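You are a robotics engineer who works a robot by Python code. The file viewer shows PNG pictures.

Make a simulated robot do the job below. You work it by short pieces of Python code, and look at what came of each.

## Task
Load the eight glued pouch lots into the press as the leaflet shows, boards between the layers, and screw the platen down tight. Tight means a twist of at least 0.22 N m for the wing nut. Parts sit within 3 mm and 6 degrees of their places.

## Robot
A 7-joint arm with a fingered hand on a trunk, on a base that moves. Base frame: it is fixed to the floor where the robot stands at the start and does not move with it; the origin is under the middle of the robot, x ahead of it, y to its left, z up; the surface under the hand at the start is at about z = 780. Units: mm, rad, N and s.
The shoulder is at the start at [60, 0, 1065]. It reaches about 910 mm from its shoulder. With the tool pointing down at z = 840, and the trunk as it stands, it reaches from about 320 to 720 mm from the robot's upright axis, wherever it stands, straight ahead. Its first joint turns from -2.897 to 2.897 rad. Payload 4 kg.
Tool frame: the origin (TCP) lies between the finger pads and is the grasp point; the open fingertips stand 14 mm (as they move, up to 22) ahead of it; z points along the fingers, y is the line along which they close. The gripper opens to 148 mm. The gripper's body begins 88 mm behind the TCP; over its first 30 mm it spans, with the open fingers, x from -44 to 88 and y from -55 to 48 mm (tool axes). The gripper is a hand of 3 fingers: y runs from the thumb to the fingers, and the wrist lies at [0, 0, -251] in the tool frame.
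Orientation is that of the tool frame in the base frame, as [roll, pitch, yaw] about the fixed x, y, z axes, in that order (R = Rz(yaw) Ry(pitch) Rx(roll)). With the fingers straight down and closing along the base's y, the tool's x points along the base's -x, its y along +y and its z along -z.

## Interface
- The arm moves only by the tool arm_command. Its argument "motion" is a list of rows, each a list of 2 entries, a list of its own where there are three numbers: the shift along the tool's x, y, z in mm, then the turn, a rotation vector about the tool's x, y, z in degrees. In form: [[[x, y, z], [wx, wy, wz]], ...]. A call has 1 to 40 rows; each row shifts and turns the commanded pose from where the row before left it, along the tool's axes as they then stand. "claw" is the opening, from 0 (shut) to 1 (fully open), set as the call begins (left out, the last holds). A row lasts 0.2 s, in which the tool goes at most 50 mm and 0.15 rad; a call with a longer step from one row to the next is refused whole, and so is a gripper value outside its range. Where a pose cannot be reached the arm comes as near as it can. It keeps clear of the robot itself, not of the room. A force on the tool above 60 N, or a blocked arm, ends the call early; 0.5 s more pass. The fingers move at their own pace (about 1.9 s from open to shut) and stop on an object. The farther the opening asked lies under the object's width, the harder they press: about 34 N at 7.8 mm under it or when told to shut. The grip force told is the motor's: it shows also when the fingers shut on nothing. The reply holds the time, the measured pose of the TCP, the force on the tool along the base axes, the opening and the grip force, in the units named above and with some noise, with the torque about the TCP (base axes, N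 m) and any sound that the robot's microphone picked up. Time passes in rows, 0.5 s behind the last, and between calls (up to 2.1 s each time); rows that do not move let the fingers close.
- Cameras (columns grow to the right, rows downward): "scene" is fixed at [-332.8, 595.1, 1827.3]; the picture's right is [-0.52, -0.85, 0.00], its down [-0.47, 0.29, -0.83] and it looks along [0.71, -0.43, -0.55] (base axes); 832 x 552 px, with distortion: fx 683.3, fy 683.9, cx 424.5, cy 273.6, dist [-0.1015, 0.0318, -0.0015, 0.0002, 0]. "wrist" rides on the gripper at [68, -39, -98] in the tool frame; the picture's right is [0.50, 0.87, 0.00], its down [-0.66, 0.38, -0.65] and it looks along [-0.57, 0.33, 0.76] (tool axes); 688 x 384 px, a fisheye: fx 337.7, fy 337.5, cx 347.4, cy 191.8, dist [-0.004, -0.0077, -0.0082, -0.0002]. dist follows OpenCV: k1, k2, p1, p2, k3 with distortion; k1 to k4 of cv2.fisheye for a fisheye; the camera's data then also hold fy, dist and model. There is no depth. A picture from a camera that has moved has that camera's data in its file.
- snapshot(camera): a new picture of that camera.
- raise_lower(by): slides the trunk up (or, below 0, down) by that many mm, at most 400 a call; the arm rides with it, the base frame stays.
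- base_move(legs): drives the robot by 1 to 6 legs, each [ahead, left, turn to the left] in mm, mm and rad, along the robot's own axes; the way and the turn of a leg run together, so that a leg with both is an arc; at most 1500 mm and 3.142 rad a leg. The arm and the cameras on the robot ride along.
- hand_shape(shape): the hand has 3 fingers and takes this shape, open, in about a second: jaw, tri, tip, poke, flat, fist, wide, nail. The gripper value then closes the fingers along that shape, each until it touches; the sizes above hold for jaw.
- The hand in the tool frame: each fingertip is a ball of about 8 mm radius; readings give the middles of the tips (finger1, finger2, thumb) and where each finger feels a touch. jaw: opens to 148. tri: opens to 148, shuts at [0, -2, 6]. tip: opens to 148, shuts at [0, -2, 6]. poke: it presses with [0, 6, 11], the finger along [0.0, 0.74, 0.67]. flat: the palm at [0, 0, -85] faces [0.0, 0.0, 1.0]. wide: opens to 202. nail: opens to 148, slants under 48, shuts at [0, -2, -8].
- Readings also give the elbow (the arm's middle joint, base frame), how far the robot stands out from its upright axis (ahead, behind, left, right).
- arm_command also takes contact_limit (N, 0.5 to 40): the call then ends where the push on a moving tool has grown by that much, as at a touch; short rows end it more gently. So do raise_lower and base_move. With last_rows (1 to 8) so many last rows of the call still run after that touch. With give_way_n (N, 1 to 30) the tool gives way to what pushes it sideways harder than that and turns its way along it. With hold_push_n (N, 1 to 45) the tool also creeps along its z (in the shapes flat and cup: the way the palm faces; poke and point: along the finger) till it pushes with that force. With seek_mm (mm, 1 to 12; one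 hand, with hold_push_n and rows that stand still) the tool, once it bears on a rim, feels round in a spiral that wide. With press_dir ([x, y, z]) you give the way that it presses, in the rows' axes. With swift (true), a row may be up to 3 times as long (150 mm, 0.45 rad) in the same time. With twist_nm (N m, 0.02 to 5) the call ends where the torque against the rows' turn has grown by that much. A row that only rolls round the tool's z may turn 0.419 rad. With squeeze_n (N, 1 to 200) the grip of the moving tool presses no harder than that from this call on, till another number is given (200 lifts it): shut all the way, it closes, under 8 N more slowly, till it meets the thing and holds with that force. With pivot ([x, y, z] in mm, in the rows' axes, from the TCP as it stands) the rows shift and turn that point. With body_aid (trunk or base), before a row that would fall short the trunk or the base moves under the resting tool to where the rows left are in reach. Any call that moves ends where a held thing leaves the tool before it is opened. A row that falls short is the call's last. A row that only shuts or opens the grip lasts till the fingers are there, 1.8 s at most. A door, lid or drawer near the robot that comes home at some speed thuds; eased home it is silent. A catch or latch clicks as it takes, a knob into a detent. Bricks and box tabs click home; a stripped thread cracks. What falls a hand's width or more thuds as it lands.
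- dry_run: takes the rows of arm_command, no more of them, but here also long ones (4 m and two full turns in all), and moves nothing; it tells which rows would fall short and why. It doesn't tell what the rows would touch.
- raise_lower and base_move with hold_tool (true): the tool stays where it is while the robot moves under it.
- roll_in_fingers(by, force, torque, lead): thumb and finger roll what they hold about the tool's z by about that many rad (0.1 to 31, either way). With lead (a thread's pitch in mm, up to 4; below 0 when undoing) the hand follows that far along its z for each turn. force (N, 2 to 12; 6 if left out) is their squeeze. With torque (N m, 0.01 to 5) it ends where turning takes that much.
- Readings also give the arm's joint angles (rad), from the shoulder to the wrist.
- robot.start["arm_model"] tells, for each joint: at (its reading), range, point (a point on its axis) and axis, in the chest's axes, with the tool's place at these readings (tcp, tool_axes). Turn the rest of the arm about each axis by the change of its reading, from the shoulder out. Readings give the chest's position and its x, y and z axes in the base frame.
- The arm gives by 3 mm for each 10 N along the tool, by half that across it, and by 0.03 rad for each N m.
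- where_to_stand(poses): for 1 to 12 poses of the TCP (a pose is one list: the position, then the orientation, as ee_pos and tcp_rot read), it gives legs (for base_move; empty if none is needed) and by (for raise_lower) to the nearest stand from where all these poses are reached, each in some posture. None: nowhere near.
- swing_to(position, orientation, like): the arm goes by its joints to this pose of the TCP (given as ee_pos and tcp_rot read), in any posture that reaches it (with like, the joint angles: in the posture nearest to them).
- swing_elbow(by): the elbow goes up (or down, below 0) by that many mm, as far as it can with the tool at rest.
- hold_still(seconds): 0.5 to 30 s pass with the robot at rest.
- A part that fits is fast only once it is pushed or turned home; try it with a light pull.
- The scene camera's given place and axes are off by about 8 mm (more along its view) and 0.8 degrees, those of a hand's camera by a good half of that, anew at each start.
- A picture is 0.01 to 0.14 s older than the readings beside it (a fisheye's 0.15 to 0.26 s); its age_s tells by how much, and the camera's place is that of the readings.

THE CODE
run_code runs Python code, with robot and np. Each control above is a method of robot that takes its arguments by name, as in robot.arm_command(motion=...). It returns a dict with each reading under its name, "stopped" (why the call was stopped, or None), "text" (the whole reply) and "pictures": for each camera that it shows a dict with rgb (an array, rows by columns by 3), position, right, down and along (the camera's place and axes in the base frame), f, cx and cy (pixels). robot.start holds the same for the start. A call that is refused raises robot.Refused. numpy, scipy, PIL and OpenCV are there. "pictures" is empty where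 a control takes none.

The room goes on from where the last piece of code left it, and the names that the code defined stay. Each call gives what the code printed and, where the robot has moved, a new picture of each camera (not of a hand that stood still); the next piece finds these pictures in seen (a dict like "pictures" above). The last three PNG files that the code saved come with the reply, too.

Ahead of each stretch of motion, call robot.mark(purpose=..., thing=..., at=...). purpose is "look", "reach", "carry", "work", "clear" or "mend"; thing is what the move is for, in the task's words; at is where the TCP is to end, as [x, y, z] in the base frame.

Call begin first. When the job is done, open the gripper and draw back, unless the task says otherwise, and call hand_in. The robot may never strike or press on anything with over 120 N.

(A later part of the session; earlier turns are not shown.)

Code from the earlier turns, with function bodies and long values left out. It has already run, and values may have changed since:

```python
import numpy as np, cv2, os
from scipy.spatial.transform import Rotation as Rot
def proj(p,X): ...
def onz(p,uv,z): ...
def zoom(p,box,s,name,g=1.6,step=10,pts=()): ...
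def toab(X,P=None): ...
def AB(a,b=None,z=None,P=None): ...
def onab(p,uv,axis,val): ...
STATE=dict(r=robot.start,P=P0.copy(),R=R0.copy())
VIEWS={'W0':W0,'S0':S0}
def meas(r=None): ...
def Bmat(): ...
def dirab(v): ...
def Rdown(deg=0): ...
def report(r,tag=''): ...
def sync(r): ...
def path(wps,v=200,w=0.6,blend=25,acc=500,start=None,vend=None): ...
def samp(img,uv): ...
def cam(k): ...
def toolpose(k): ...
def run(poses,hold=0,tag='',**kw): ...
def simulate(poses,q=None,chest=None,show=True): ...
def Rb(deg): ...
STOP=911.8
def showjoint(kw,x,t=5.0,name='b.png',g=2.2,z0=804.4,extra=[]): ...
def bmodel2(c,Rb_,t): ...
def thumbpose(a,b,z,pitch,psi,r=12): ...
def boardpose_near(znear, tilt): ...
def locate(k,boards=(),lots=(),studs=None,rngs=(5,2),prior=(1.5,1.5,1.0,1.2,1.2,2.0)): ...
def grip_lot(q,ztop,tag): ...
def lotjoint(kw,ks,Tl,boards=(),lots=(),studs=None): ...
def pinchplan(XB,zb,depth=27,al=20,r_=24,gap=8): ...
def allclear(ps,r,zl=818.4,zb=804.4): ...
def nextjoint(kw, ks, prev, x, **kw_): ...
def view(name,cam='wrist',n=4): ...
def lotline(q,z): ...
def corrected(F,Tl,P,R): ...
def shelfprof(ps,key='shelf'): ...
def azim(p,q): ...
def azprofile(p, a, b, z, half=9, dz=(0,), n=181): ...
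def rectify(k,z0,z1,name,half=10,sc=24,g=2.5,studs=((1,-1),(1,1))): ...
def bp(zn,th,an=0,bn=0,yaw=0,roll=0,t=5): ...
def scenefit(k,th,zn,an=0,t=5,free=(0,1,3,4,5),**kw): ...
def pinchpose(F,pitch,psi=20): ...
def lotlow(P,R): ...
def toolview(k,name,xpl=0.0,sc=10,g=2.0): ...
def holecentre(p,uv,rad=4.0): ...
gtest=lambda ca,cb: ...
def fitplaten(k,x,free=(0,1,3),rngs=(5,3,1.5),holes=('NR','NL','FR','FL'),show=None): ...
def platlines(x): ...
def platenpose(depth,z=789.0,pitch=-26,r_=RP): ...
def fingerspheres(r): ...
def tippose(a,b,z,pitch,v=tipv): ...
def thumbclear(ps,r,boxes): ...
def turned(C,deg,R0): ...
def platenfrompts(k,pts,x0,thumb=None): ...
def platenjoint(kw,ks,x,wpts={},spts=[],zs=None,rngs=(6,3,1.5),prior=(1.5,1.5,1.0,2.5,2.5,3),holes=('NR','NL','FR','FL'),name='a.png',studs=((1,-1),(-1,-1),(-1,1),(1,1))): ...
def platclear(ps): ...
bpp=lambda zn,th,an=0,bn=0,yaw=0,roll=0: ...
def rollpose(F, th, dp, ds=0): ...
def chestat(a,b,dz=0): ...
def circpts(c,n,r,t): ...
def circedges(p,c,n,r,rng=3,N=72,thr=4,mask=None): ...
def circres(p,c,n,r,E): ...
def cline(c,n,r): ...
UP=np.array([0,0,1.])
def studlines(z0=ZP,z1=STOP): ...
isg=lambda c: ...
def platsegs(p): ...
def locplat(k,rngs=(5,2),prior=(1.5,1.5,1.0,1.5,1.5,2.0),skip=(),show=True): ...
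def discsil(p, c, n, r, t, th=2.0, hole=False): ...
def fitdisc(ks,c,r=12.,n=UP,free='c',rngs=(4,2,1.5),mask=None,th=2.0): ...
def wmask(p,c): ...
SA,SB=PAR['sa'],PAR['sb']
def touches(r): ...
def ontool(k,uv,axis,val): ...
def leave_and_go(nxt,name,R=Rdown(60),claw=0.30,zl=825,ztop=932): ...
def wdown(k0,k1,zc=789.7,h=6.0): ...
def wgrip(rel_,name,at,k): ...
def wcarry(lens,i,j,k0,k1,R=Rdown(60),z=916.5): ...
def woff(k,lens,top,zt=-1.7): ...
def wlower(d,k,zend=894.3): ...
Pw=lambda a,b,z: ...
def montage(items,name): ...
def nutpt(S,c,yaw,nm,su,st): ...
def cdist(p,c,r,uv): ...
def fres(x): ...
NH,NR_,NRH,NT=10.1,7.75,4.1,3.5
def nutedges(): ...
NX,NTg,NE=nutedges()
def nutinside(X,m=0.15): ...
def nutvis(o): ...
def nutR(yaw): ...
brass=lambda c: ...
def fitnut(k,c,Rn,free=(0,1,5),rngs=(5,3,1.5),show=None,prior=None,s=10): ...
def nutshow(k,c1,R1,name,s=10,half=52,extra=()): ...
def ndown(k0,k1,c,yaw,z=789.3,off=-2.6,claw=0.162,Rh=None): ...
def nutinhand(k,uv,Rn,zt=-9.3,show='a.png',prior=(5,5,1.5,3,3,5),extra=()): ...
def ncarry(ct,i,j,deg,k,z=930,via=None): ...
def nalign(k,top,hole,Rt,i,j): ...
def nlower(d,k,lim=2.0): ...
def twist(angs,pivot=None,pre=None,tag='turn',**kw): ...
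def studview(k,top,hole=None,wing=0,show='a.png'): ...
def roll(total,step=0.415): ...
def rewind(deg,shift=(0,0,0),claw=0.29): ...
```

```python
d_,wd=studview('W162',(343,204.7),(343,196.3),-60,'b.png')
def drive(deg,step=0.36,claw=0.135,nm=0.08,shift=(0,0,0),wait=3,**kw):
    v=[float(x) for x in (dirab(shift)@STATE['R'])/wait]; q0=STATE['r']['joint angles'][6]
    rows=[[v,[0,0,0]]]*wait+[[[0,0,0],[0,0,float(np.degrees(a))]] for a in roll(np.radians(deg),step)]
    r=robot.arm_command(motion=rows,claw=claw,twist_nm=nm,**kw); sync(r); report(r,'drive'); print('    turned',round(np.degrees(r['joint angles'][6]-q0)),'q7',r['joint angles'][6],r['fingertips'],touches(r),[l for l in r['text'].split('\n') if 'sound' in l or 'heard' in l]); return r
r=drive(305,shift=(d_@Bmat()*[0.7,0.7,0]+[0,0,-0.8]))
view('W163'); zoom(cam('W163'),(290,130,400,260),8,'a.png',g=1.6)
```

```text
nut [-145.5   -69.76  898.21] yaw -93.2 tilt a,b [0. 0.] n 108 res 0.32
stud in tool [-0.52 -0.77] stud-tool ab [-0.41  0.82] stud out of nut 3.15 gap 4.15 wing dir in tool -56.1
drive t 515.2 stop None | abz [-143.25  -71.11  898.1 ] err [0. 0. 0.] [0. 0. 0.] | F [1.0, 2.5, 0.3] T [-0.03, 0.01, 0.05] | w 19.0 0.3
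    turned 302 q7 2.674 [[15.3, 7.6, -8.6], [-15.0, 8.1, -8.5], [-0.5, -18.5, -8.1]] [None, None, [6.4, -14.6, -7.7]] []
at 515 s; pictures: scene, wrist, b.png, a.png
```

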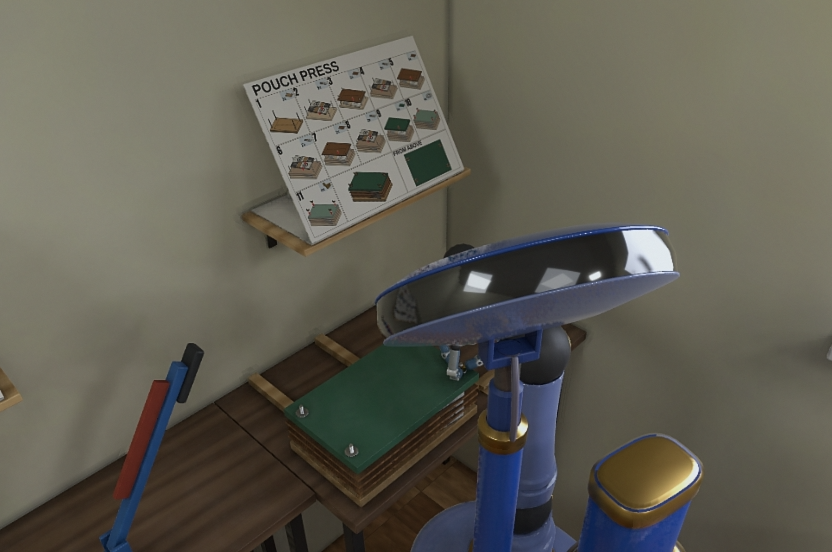

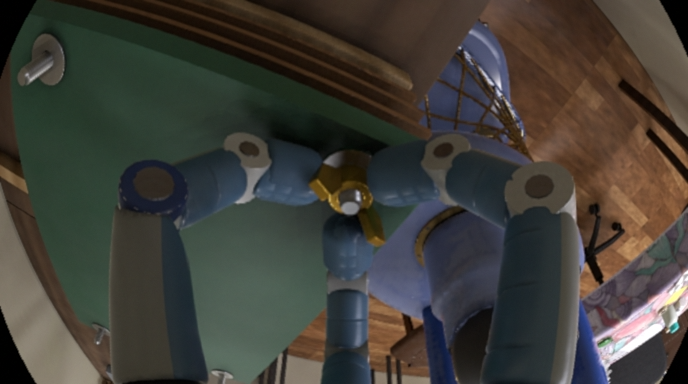

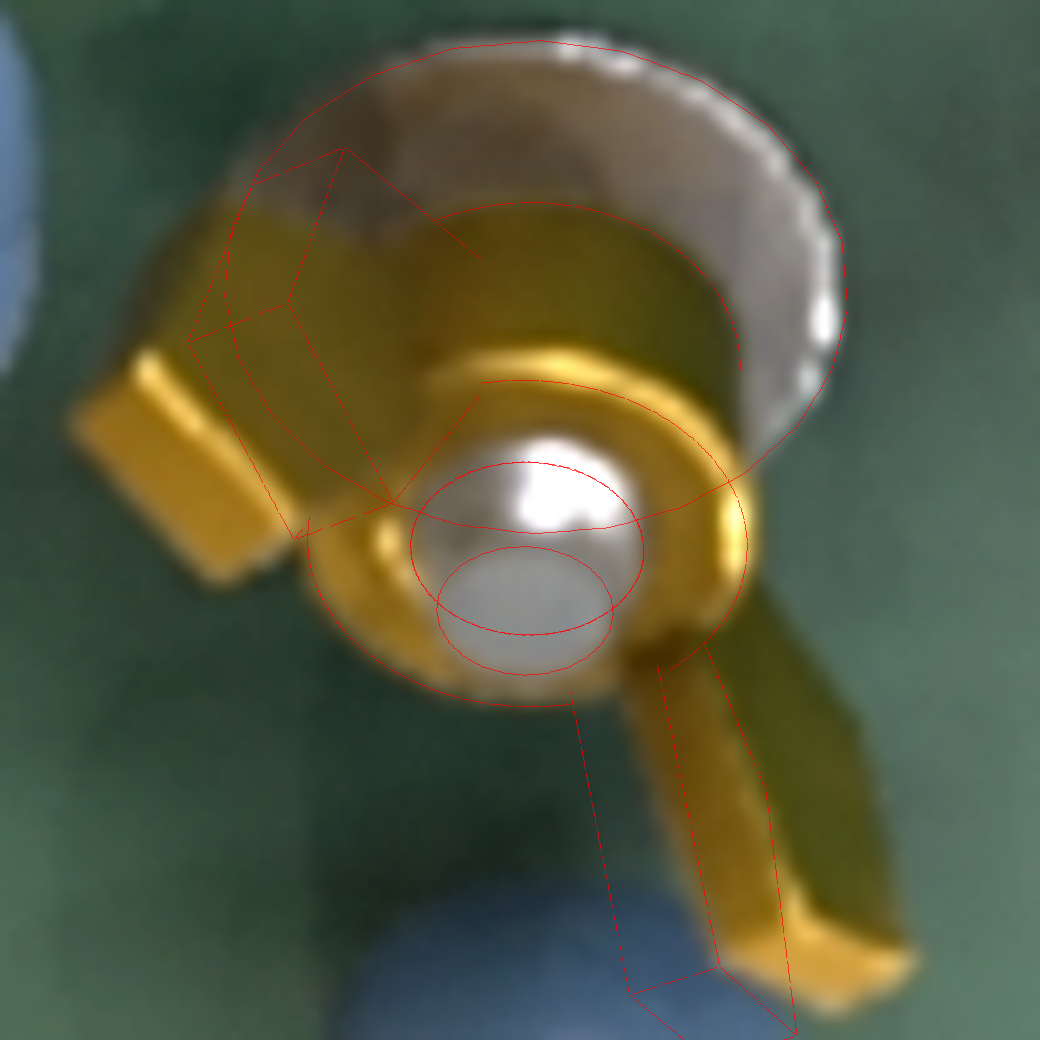

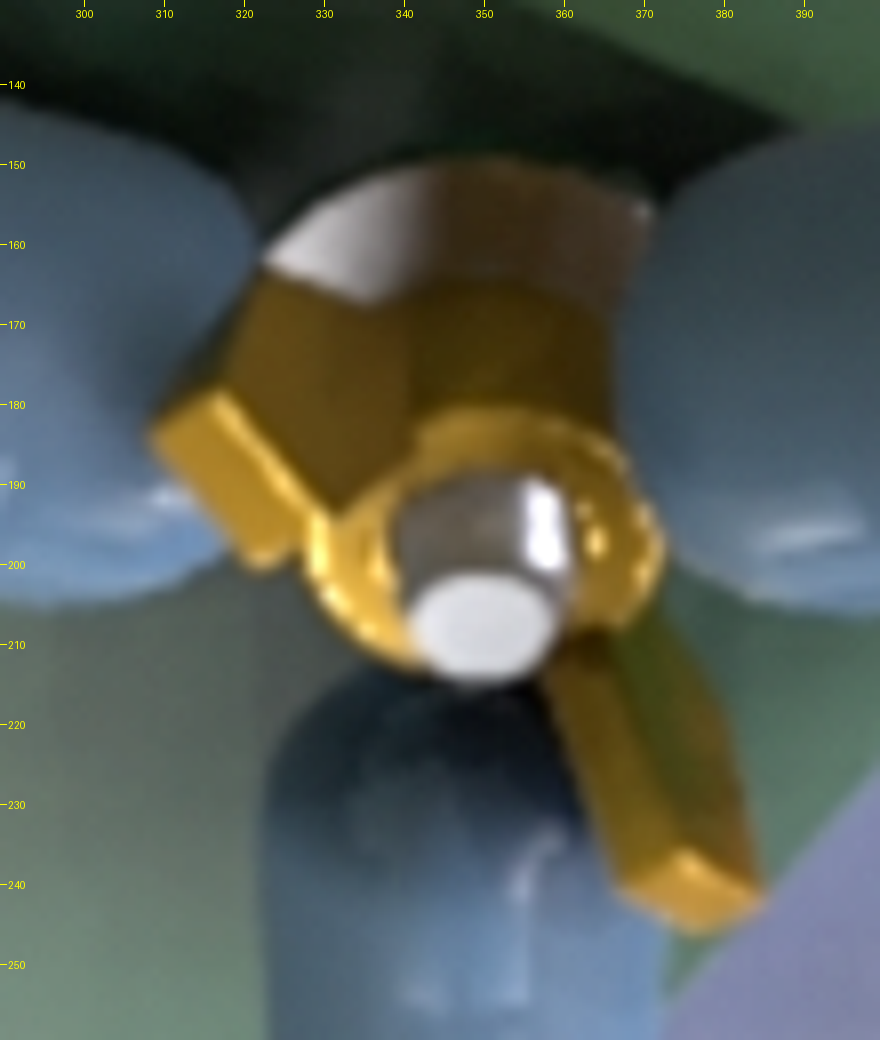

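```python
def nutscore(p,c,Rn):
    v=nutvis((p['position']-c)@Rn)&(np.abs(NX[:,0])>9); X=NX[v]; uv=proj(p,c+X@Rn.T); T=proj(p,c+(X+0.1*NTg[v])@Rn.T)-uv; T/=np.linalg.norm(T,axis=1,keepdims=True); N=np.c_[-T[:,1],T[:,0]]
    A=samp(p['rgb'],(uv+1.5*N)[None])[0]; B=samp(p['rgb'],(uv-1.5*N)[None])[0]
    return np.mean(np.minimum(np.linalg.norm(np.log(np.maximum(A,0)+12)-np.log(np.maximum(B,0)+12),axis=1),1.0)*(brass(A)|brass(B)))
def studview(k,top,hole,show='a.png',wing=None):
    P,R=toolpose(k); p=cam(k); z=0.5*(P[2]+VIEWS[k]['state']['ee_pos'][2]); S=onz(p,top,STOP+P[2]-z)[0]; st=(S-P)@R
    outof=lambda uv:min((np.linalg.norm(proj(p,S-[0,0,d])-uv),d) for d in np.arange(-3,12,0.05))[1]
    c=S-[0,0,outof(hole)+NH]
    def Rw(w): w=np.radians(w); u=R@np.array([np.cos(w),np.sin(w),0]); u[2]=0; return np.c_[u,np.cross(UP,u),UP]
    w0=max((nutscore(p,c,Rw(w)),w) for w in (np.arange(-90,90,3) if wing is None else wing+np.arange(-21,22,3)))[1]
    c1,R1=fitnut(k,c,Rw(w0),free=(0,1,5),rngs=(3,2,1.5)); Rt=R.T@R1; wd=np.degrees(np.arctan2(Rt[1,0],Rt[0,0])); o=outof(proj(p,c1+[0,0,NH]))
    nutshow(k,c1,R1,show,extra=[cline(S,UP,3.05),cline(S-[0,0,STOP-894.4],UP,12)],s=8)
    print(k,'stud-tool ab',(toab(S)-toab(P))[:2],'stud out of nut',round(o,2),'gap',round(7.3-o,2),'wing dir in tool',wd.round(1)); return S-P,wd
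studview('W160',(344,203.3),(344.5,197),'b.png'); studview('W161',(342,210.8),(342,202.3),'b.png'); studview('W162',(343,204.7),(343,196),'b.png')
d_,wd=studview('W163',(349.8,207.8),(350,197.3))
```

```text
nut [-144.27  -70.13  898.14] yaw -150.2 tilt a,b [0. 0.] n 106 res 0.42
W160 stud-tool ab [-0.28  0.56] stud out of nut 3.15 gap 4.15 wing dir in tool 5.4
nut [-145.93  -70.86  898.23] yaw -90.2 tilt a,b [0. 0.] n 136 res 0.31
W161 stud-tool ab [1.43 0.65] stud out of nut 4.15 gap 3.15 wing dir in tool -4.7
nut [-144.64  -69.28  896.86] yaw -75.5 tilt a,b [0. 0.] n 165 res 0.45
W162 stud-tool ab [-0.41  0.82] stud out of nut 3.4 gap 3.9 wing dir in tool -73.7
nut [-146.05  -72.58  896.38] yaw -27.3 tilt a,b [0. 0.] n 156 res 0.47
W163 stud-tool ab [-0.61 -1.26] stud out of nut 4.9 gap 2.4 wing dir in tool -67.4
at 515 s; pictures: b.png, a.png
```

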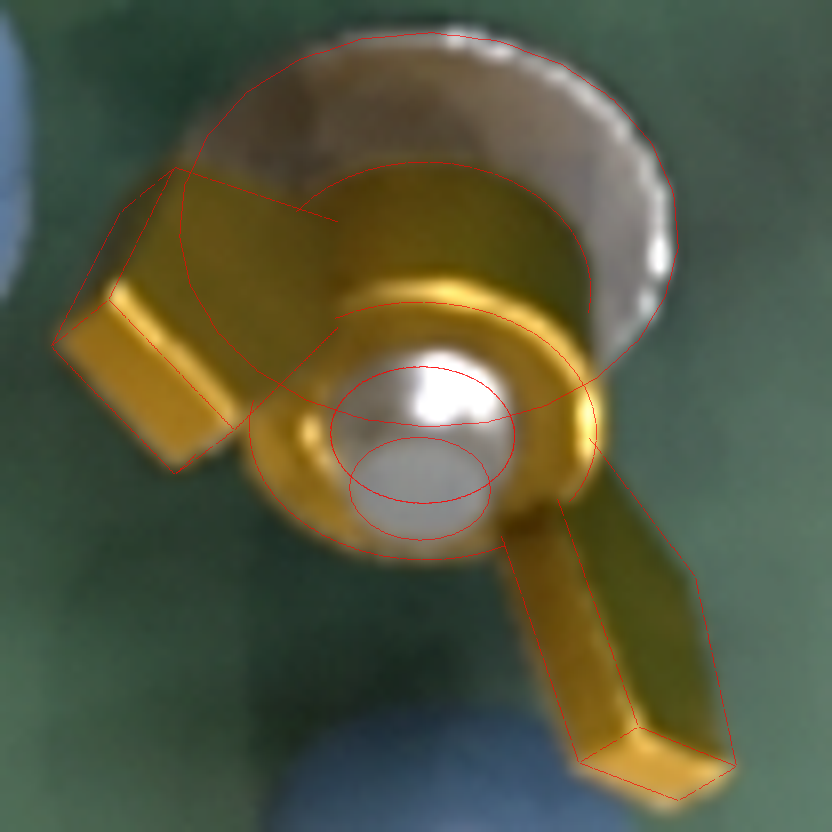

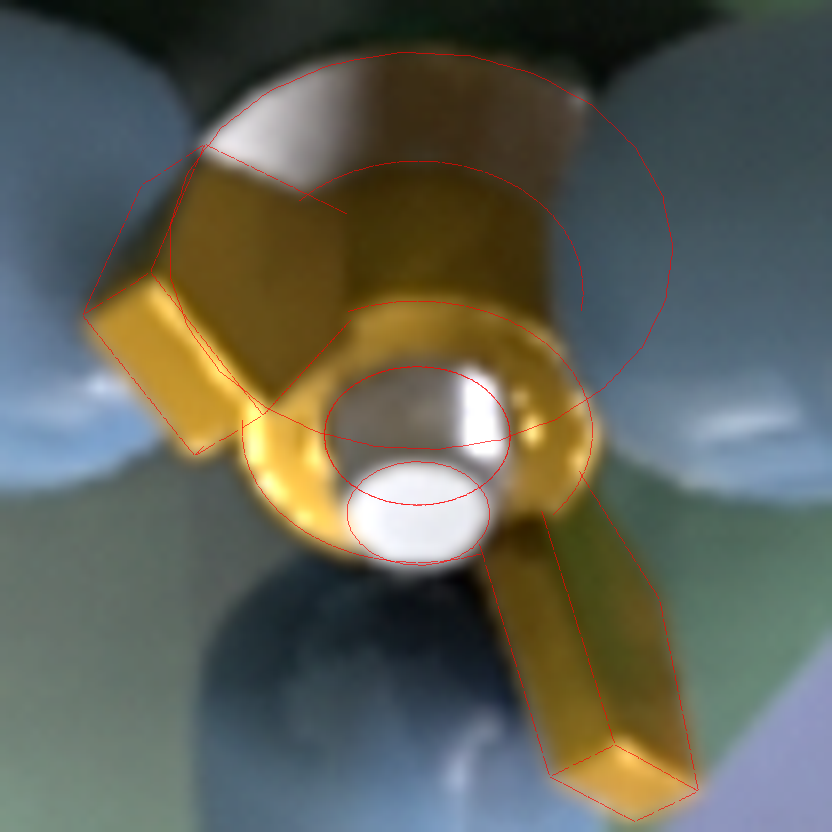

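```python
def rewind(deg,shift=(0,0,0),claw=0.30):
    v=[float(x) for x in (dirab(shift)@STATE['R'])/3]
    rows=[[v,[0,0,0]]]*3+[[[0,0,0],[0,0,float(np.degrees(a))]] for a in roll(-np.radians(deg))]
    r=robot.arm_command(motion=rows,claw=claw); sync(r); report(r,'rewind'); print('    q7',r['joint angles'][6],r['fingertips'],touches(r)); return r
r=rewind(310,shift=(-0.3,-0.4,0))
view('W164')
r=drive(312,shift=(0,0,-0.5))
view('W165'); zoom(cam('W164'),(290,130,400,260),7,'b.png',g=1.6); zoom(cam('W165'),(290,130,400,260),7,'a.png',g=1.6)
```

```text
rewind t 519.7 stop None | abz [-143.81  -70.95  899.8 ] err [0. 0. 0.] [0. 0. 0.] | F [0.7, 0.1, -0.1] T [-0.01, 0.02, -0.03] | w 46.8 0.2
    q7 -2.677 [[26.1, 14.9, -8.2], [-26.0, 15.3, -8.7], [0.0, -30.2, -8.0]] [None, None, None]
drive t 522.9 stop stopped in row 10: the held thing left the tool; the commanded pose is now the measured one | abz [-143.45  -70.02  898.7 ] err [0. 0. 0.] [0. 0. 0.] | F [-0.5, -0.3, 0.0] T [-0.01, 0.01, -0.03] | w 20.2 0.1
    turned 87 q7 -1.166 [[16.2, 9.8, -8.1], [-16.8, 9.1, -8.5], [0.1, -18.0, -8.3]] [None, None, [-6.0, -15.1, -8.1]] []
at 523 s; pictures: scene, wrist, b.png, a.png
```

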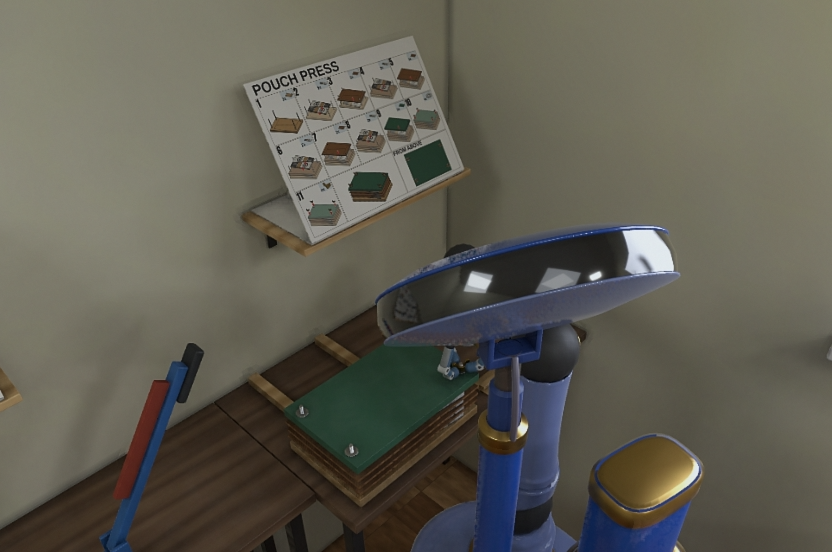

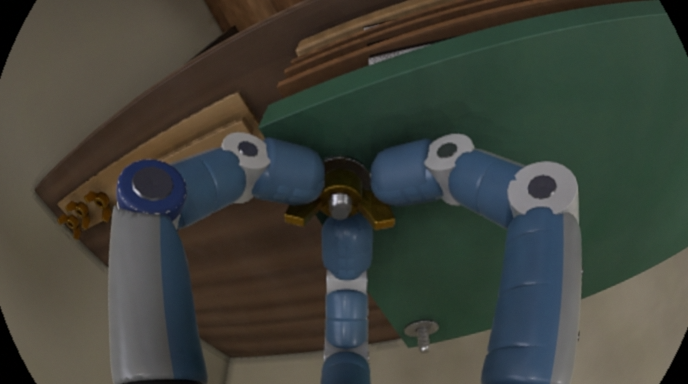

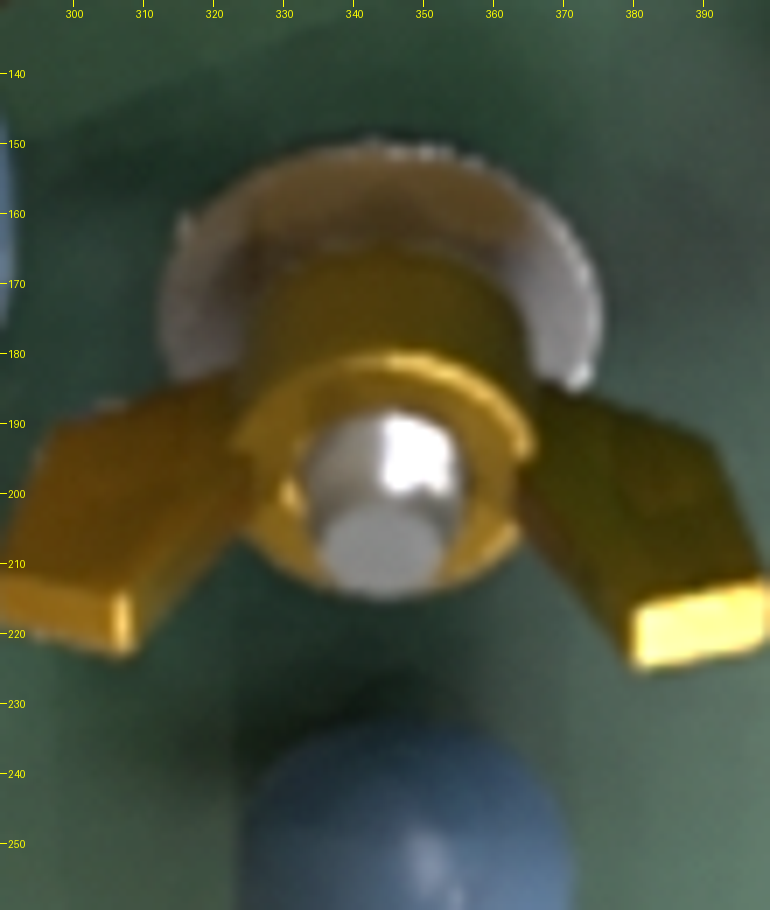

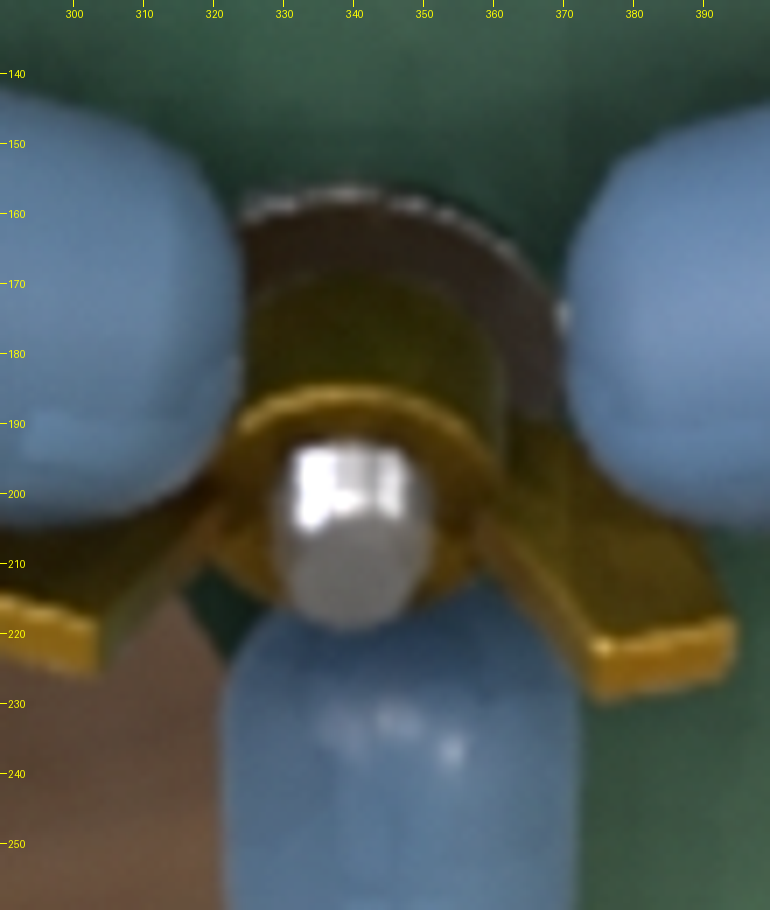

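```python
r=drive(222,claw=0.0,squeeze_n=3,wait=2,nm=0.09)
view('W166'); zoom(cam('W166'),(290,130,400,260),7,'a.png',g=1.6)
```

```text
drive t 526.3 stop None | abz [-145.71  -69.71  898.5 ] err [0. 0. 0.] [0. 0. 0.] | F [4.2, -4.0, 1.3] T [0.04, 0.05, 0.06] | w 12.7 3.1
    turned 220 q7 2.665 [[13.6, 6.1, -8.4], [-12.1, 5.9, -7.9], [-0.1, -13.5, -8.1]] [[8.9, 8.2, -8.1], [-5.8, 5.1, -8.2], [-3.1, -8.4, -7.5]] []
at 526 s; pictures: scene, wrist, a.png
```

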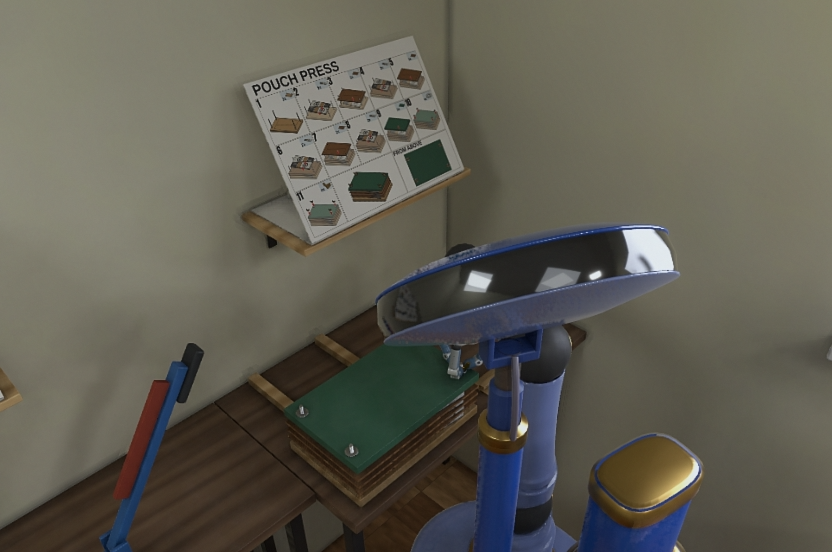

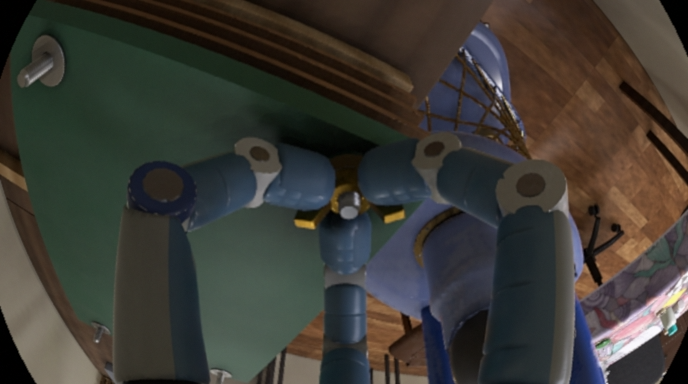

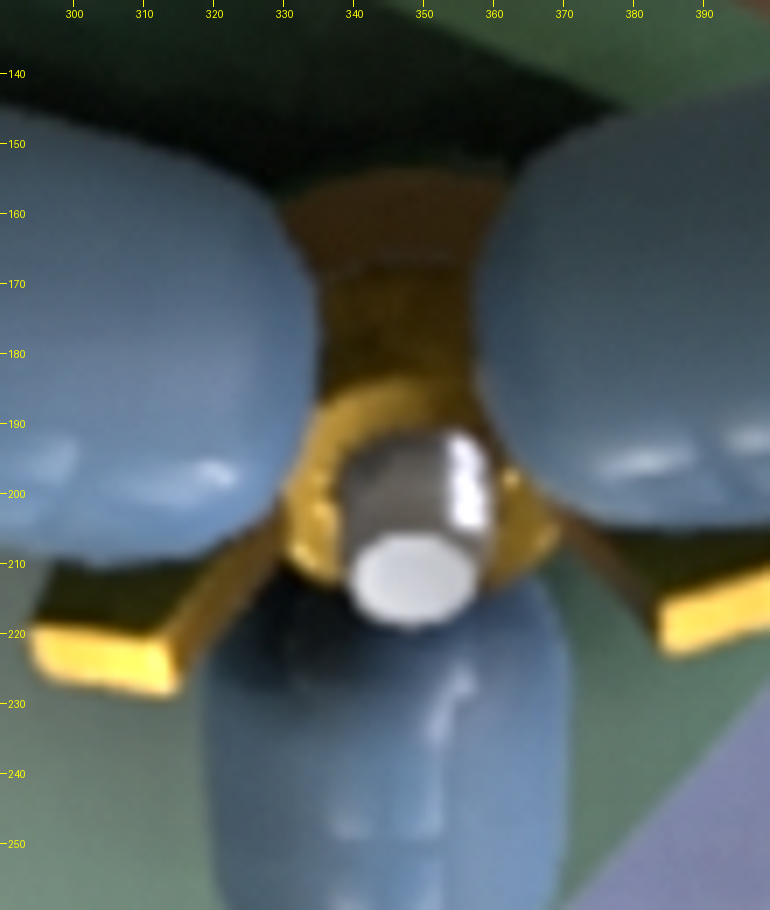

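```python
d_,wd=studview('W166',(348.5,212.2),(348.7,200.3),'b.png')
r=rewind(305,shift=(-0.3,0,0))
view('W167')
r=drive(312,step=0.25,claw=0.0,squeeze_n=4,wait=4,nm=0.11,shift=(0,0,-0.7))
view('W168'); zoom(cam('W167'),(290,130,400,260),7,'b.png',g=1.6); zoom(cam('W168'),(290,130,400,260),7,'a.png',g=1.6)
```

```text
nut [-146.16  -70.54  894.9 ] yaw -147.2 tilt a,b [0. 0.] n 108 res 0.39
W166 stud-tool ab [ 0.95 -1.65] stud out of nut 5.95 gap 1.35 wing dir in tool 52.8
rewind t 532.3 stop None | abz [-145.48  -69.44  898.1 ] err [0. 0. 0.] [0. 0. 0.] | F [-0.2, 0.5, -0.3] T [0.01, -0.02, 0.01] | w 46.3 0.2
    q7 -2.606 [[26.8, 15.4, -7.5], [-25.8, 15.4, -7.8], [-0.1, -29.7, -8.0]] [None, None, None]
drive t 539.3 stop None | abz [-144.75  -73.18  898.5 ] err [0. 0. 0.] [0. 0. 0.] | F [-4.8, -3.7, 0.2] T [-0.01, -0.05, 0.03] | w 11.9 4.0
    turned 309 q7 2.789 [[10.7, 6.6, -6.4], [-10.4, 7.3, -7.8], [0.2, -15.9, -7.8]] [[6.2, 2.7, -7.0], [-9.2, 3.3, -6.0], [-1.0, -9.6, -7.4]] []
at 539 s; pictures: scene, wrist, b.png, a.png
```

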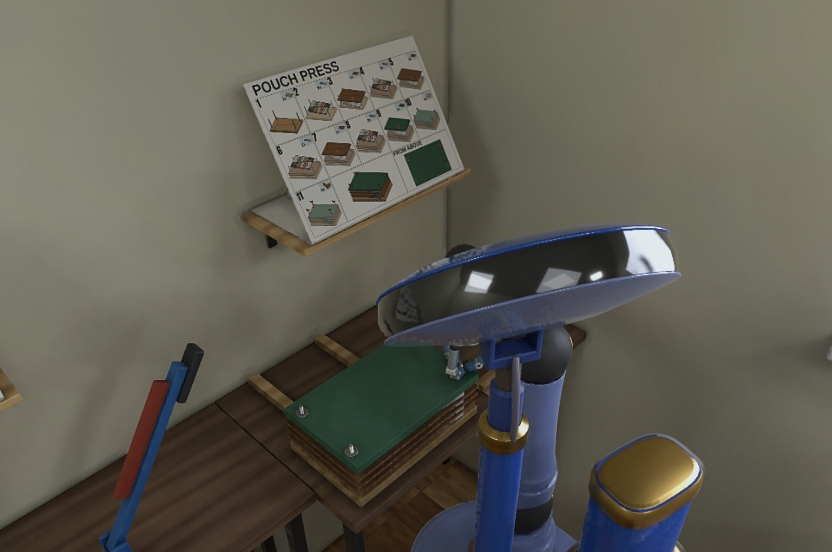

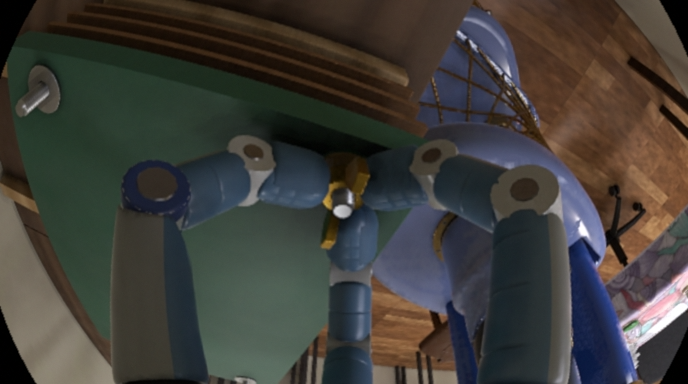

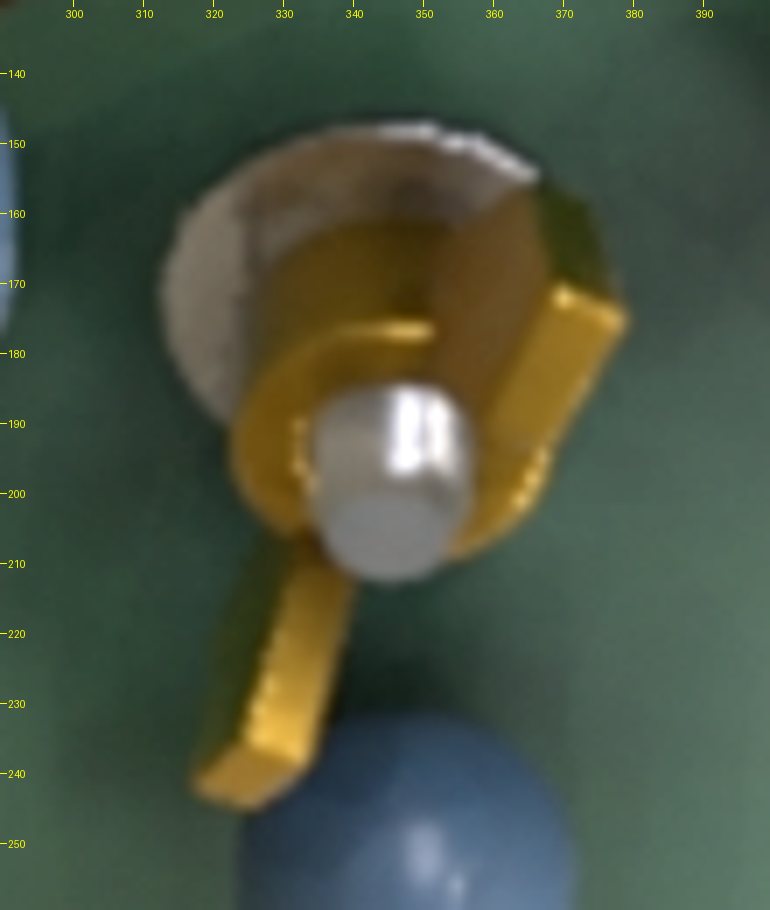

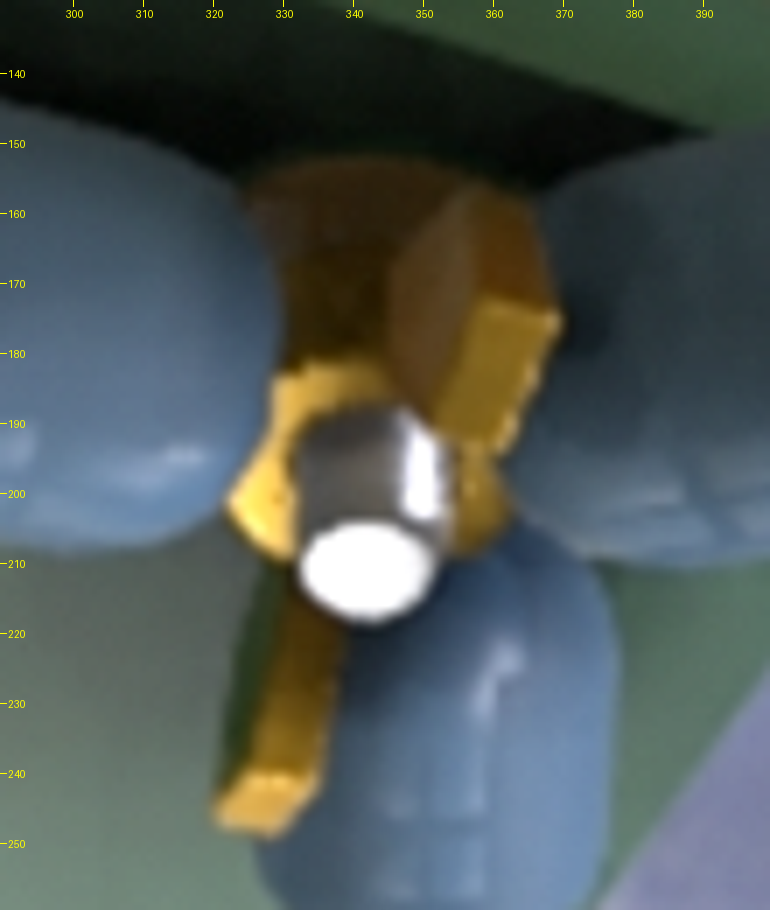

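```python
def yawof(R): return np.degrees(Rot.from_matrix(R@Rdown(0).T).as_rotvec()[2])
def nleave(nxt,name,k,via,zl=824,d1=-90,Rend=None):
    P0=STATE['P'].copy(); a0=toab(P0); R0=STATE['R']; d0=yawof(R0)
    if d0>0: d0-=360
    robot.mark(purpose='clear',thing='wing nut',at=[float(v) for v in AB(a0[0],a0[1],925)])
    r=run([(P0,R0)]*3+[(P0+[0,0,h],R0) for h in(6,16)],claw=0.30,tag='open')
    robot.mark(purpose='reach',thing=name,at=[float(v) for v in AB(nxt[0],nxt[1],784)])
    f=lambda s:Rdown(d0+s*(d1-d0)); Re=f(1) if Rend is None else Rend
    ps=path([(AB(a0[0],a0[1]-2,930),f(0.05)),(AB(via[0],via[1],930),f(0.5)),(AB(nxt[0]+15,nxt[1],860),f(0.92) if Rend is None else Re),(AB(nxt[0],nxt[1],zl),Re)],v=170,w=0.7,blend=14)
    simulate(ps); r=run(ps,hold=3,claw=0.22,tag='to '+name); view(k); return r
r=nleave((-426,-64),'second wing nut','W169',(-270,-68))
p=cam('W169'); P,R=toolpose('W169'); zoom(p,(230,70,470,250),5,'b.png',g=1.8)
```

```text
open t 542.4 stop None | abz [-144.48  -69.27  912.6 ] err [ 3.7  1.3 -1.9] [0.11 0.01 0.11] | F [-0.5, -0.2, -0.9] T [0.05, 0.01, 0.01] | w 46.6 0.0
    tips [[26.7, 15.1, -8.6], [-26.3, 15.2, -7.9], [-0.3, -30.6, -7.8]] []
ik err 0.1 limit gap 0.26 {} q [ 0.72  0.53 -0.04  1.36  0.02  1.25  0.55] elbow [-155. -231. 1142.]
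to second wing nut t 546.1 stop None | abz [-426.08  -61.27  821.5 ] err [ 2.66  0.65 -2.5 ] [-0.04 -0.19  0.26] | F [-0.2, 0.8, 1.2] T [0.02, 0.01, -0.01] | w 32.2 0.1
    tips [[21.0, 11.7, -8.6], [-20.6, 11.6, -8.3], [0.4, -24.0, -7.7]] ['mean force: [0.35, -0.27, -0.21]']
at 546 s; pictures: scene, wrist, b.png
```

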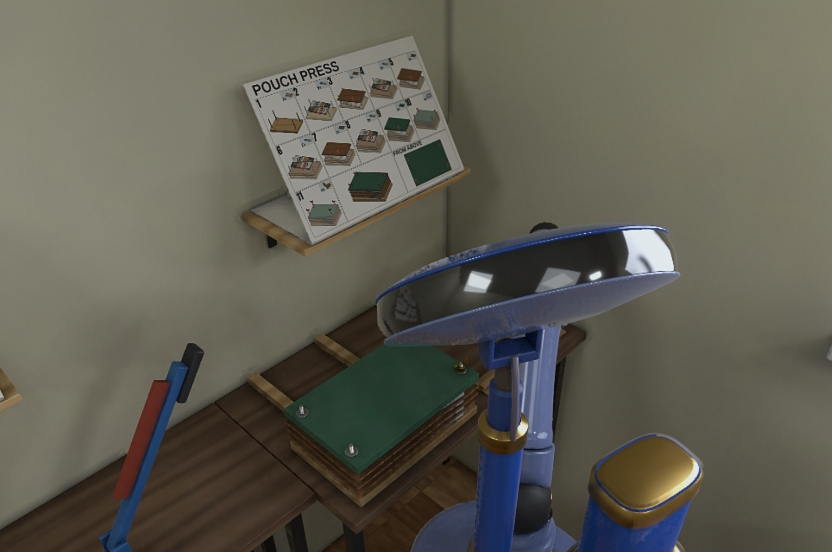

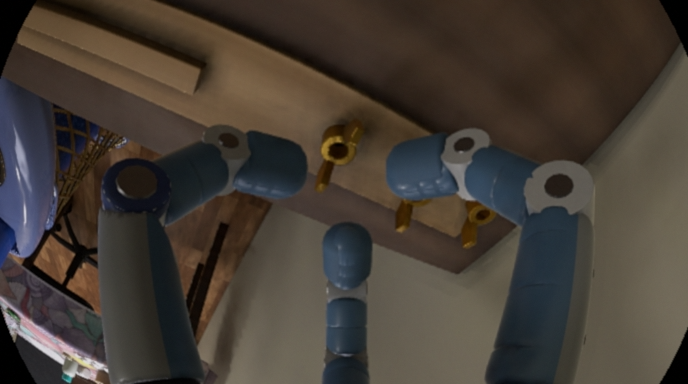

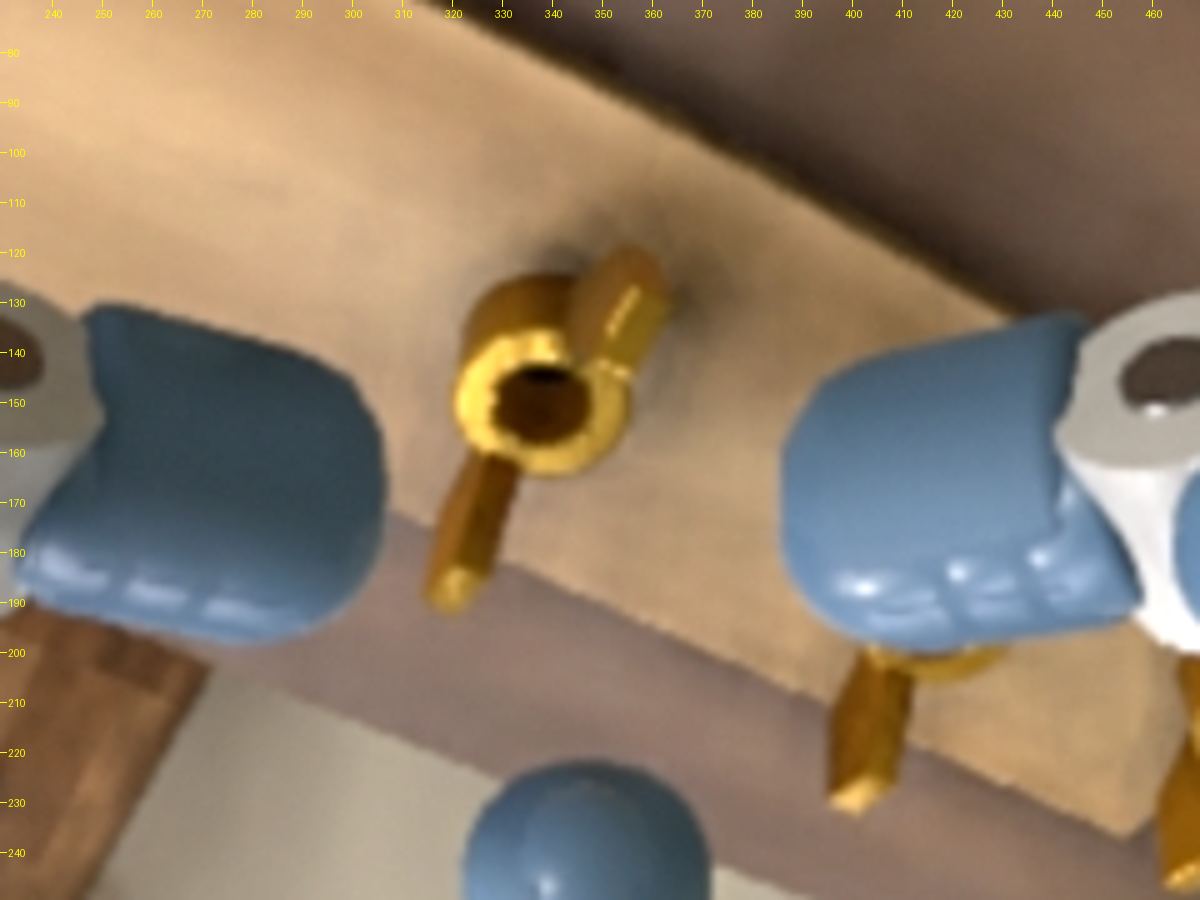

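```python
def rebase(f=0.85):
    P,R=meas(); STATE['P']=STATE['P']+f*(P-STATE['P'])
def nmeasure(k,hole):
    p=cam(k); P,R=toolpose(k); z=0.5*(P[2]+VIEWS[k]['state']['ee_pos'][2]); zb=784.2+P[2]-z
    c=onz(p,hole,zb+NH)[0]-[0,0,NH]; c1,R1=fitnut(k,c,nutR(0),show='b.png',s=7); u=Bmat().T@R1[:,0]; return c1,np.degrees(np.arctan2(u[0],u[1]))
def ndown(k0,k1,c,yaw,off=-1.5,claw=0.175,Rh=None):
    P,R=toolpose(k0); rel_=toab(c)-toab(P); y=np.radians(yaw); Rh=Rdown(-90+yaw) if Rh is None else Rh
    tgt=toab(STATE['P'])+[rel_[0]+off*np.cos(y),rel_[1]-off*np.sin(y),0]; print('rel',rel_,'tgt',tgt)
    ps=[(AB(tgt[0],tgt[1],z_),Rh) for z_ in(818,813,808,803,798,793,789,786.5,784.5,783,781.5,780)]
    r=run(ps,hold=1,claw=claw,contact_limit=2.5,tag='down')
    view(k1); P,R=toolpose(k1)
    c1,R1=fitnut(k1,np.r_[(P-dirab([off,0,0]))[:2],P[2]],nutR(yaw),free=(0,1,2,5),show='a.png',prior=(5,5,1.5,9,9,3),s=8); print('rel',toab(c1)-toab(P),'tool',toab(P)); return c1,R1
rebase()
c,yaw=nmeasure('W169',(337.8,150.3))
c1,R1=ndown('W169','W170',c,yaw)
```

```text
nut [-423.69  -65.68  784.28] yaw -0.2 tilt a,b [0. 0.] n 201 res 0.27
rel [  1.45  -5.41 -37.38] tgt [-426.12  -67.09  821.88]
down t 549.0 stop stopped in row 12: the force on the tool changed by as much as was asked; the commanded pose now lies on the row's line, as far along as the tool got | abz [-425.82  -65.24  784.9 ] err [1.71 0.78 4.9 ] [-0.04 -0.19  0.42] | F [-0.2, -0.5, 0.6] T [-0.03, -0.02, 0.01] | w 25.5 0.1
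    tips [[18.1, 11.0, -7.6], [-18.4, 11.1, -8.0], [-0.3, -21.2, -8.1]] ['touch: [[15.8, 8.6, -1.0], -, -]', "stopped in row 12: the force on the tool changed by as much as was asked; the commanded pose now lies on the row's line, as far along as the tool got"]
nut [-424.96  -66.6   785.31] yaw 0.3 tilt a,b [0. 0.] n 197 res 0.27
rel [1.75 0.1  0.48] tool [-426.7   -66.71  784.83]
at 549 s; pictures: scene, wrist, b.png, a.png
```

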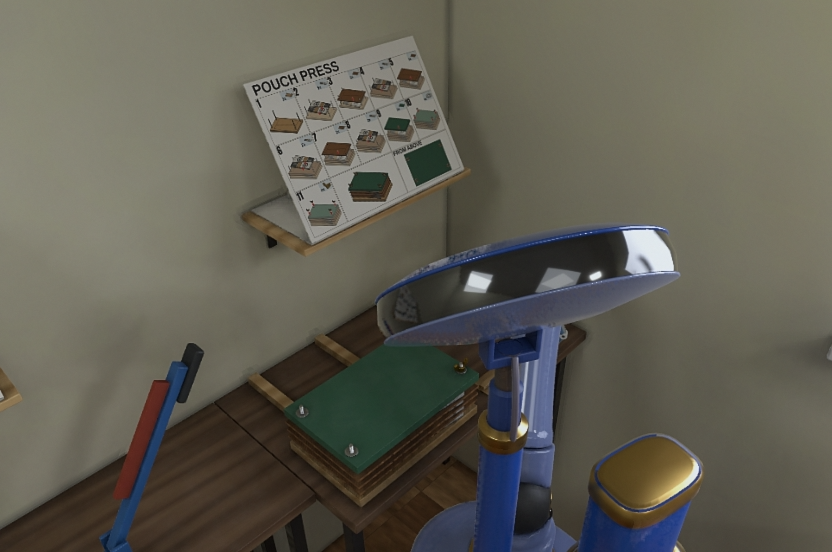

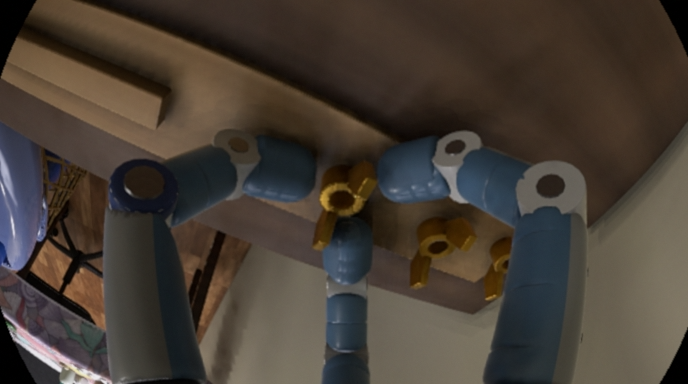

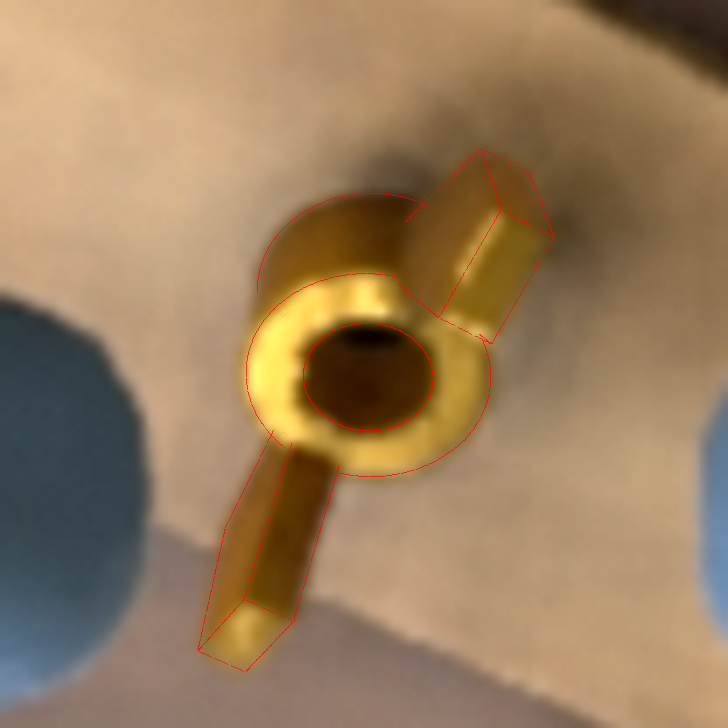

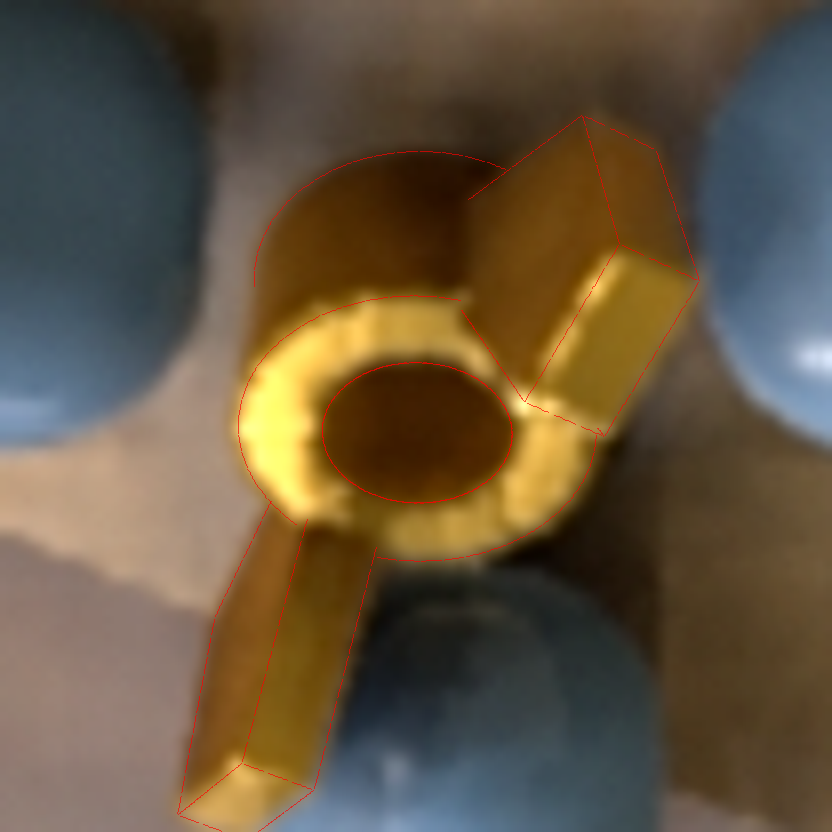

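```python
def ngrip(name,at,k,yaw=0):
    r=run([],hold=6,claw=0.0,squeeze_n=7,hold_push_n=2.5,tag='close')
    if all(t is not None for t in touches(r)):
        robot.mark(purpose='carry',thing=name,at=[float(v) for v in at]); P0=STATE['P'].copy()
        r=run([(P0+[0,0,h],STATE['R']) for h in(3,8,16,26,34)],tag='lift')
    view(k); return nutinhand(k,(345,199),nutR(yaw-3))
ct,Rt=ngrip('second wing nut',AB(SA,SB,900),'W171')
```

```text
close t 551.3 stop None | abz [-425.8   -63.78  784.4 ] err [ 1.4  0.4 -0.5] [0.12 0.03 0.  ] | F [0.7, -1.0, 0.2] T [0.06, 0.05, 0.02] | w 13.8 6.8
    tips [[10.5, 7.2, -8.8], [-10.6, 7.3, -9.9], [0.2, -15.2, -9.3]] ['mean force: [0.11, 0.02, 1.93]', 'touch: [[6.0, 2.9, -8.1], [-7.4, 3.2, -9.1], [1.0, -11.0, -8.6]]']
lift t 552.7 stop None | abz [-425.5   -65.26  816.5 ] err [-1.5 -0.1 -1.9] [-0.23 -0.06 -0.  ] | F [0.3, 0.8, 0.2] T [0.01, 0.01, -0.02] | w 13.7 7.3
    tips [[11.0, 5.7, -8.9], [-11.0, 6.2, -8.8], [-0.1, -15.8, -7.6]] ['touch: [[6.5, 2.6, -9.1], [-6.6, 3.0, -9.1], [-0.2, -10.5, -8.6]]']
nut [-426.45  -67.95  818.08] yaw -1.2 tilt a,b [4.6 1. ] n 182 res 0.28
  base in tool [-2.09 -0.26 -0.81] axis in tool (deg) [ 1.4 -4.5] wing dir 1.5
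at 553 s; pictures: scene, wrist, a.png
```

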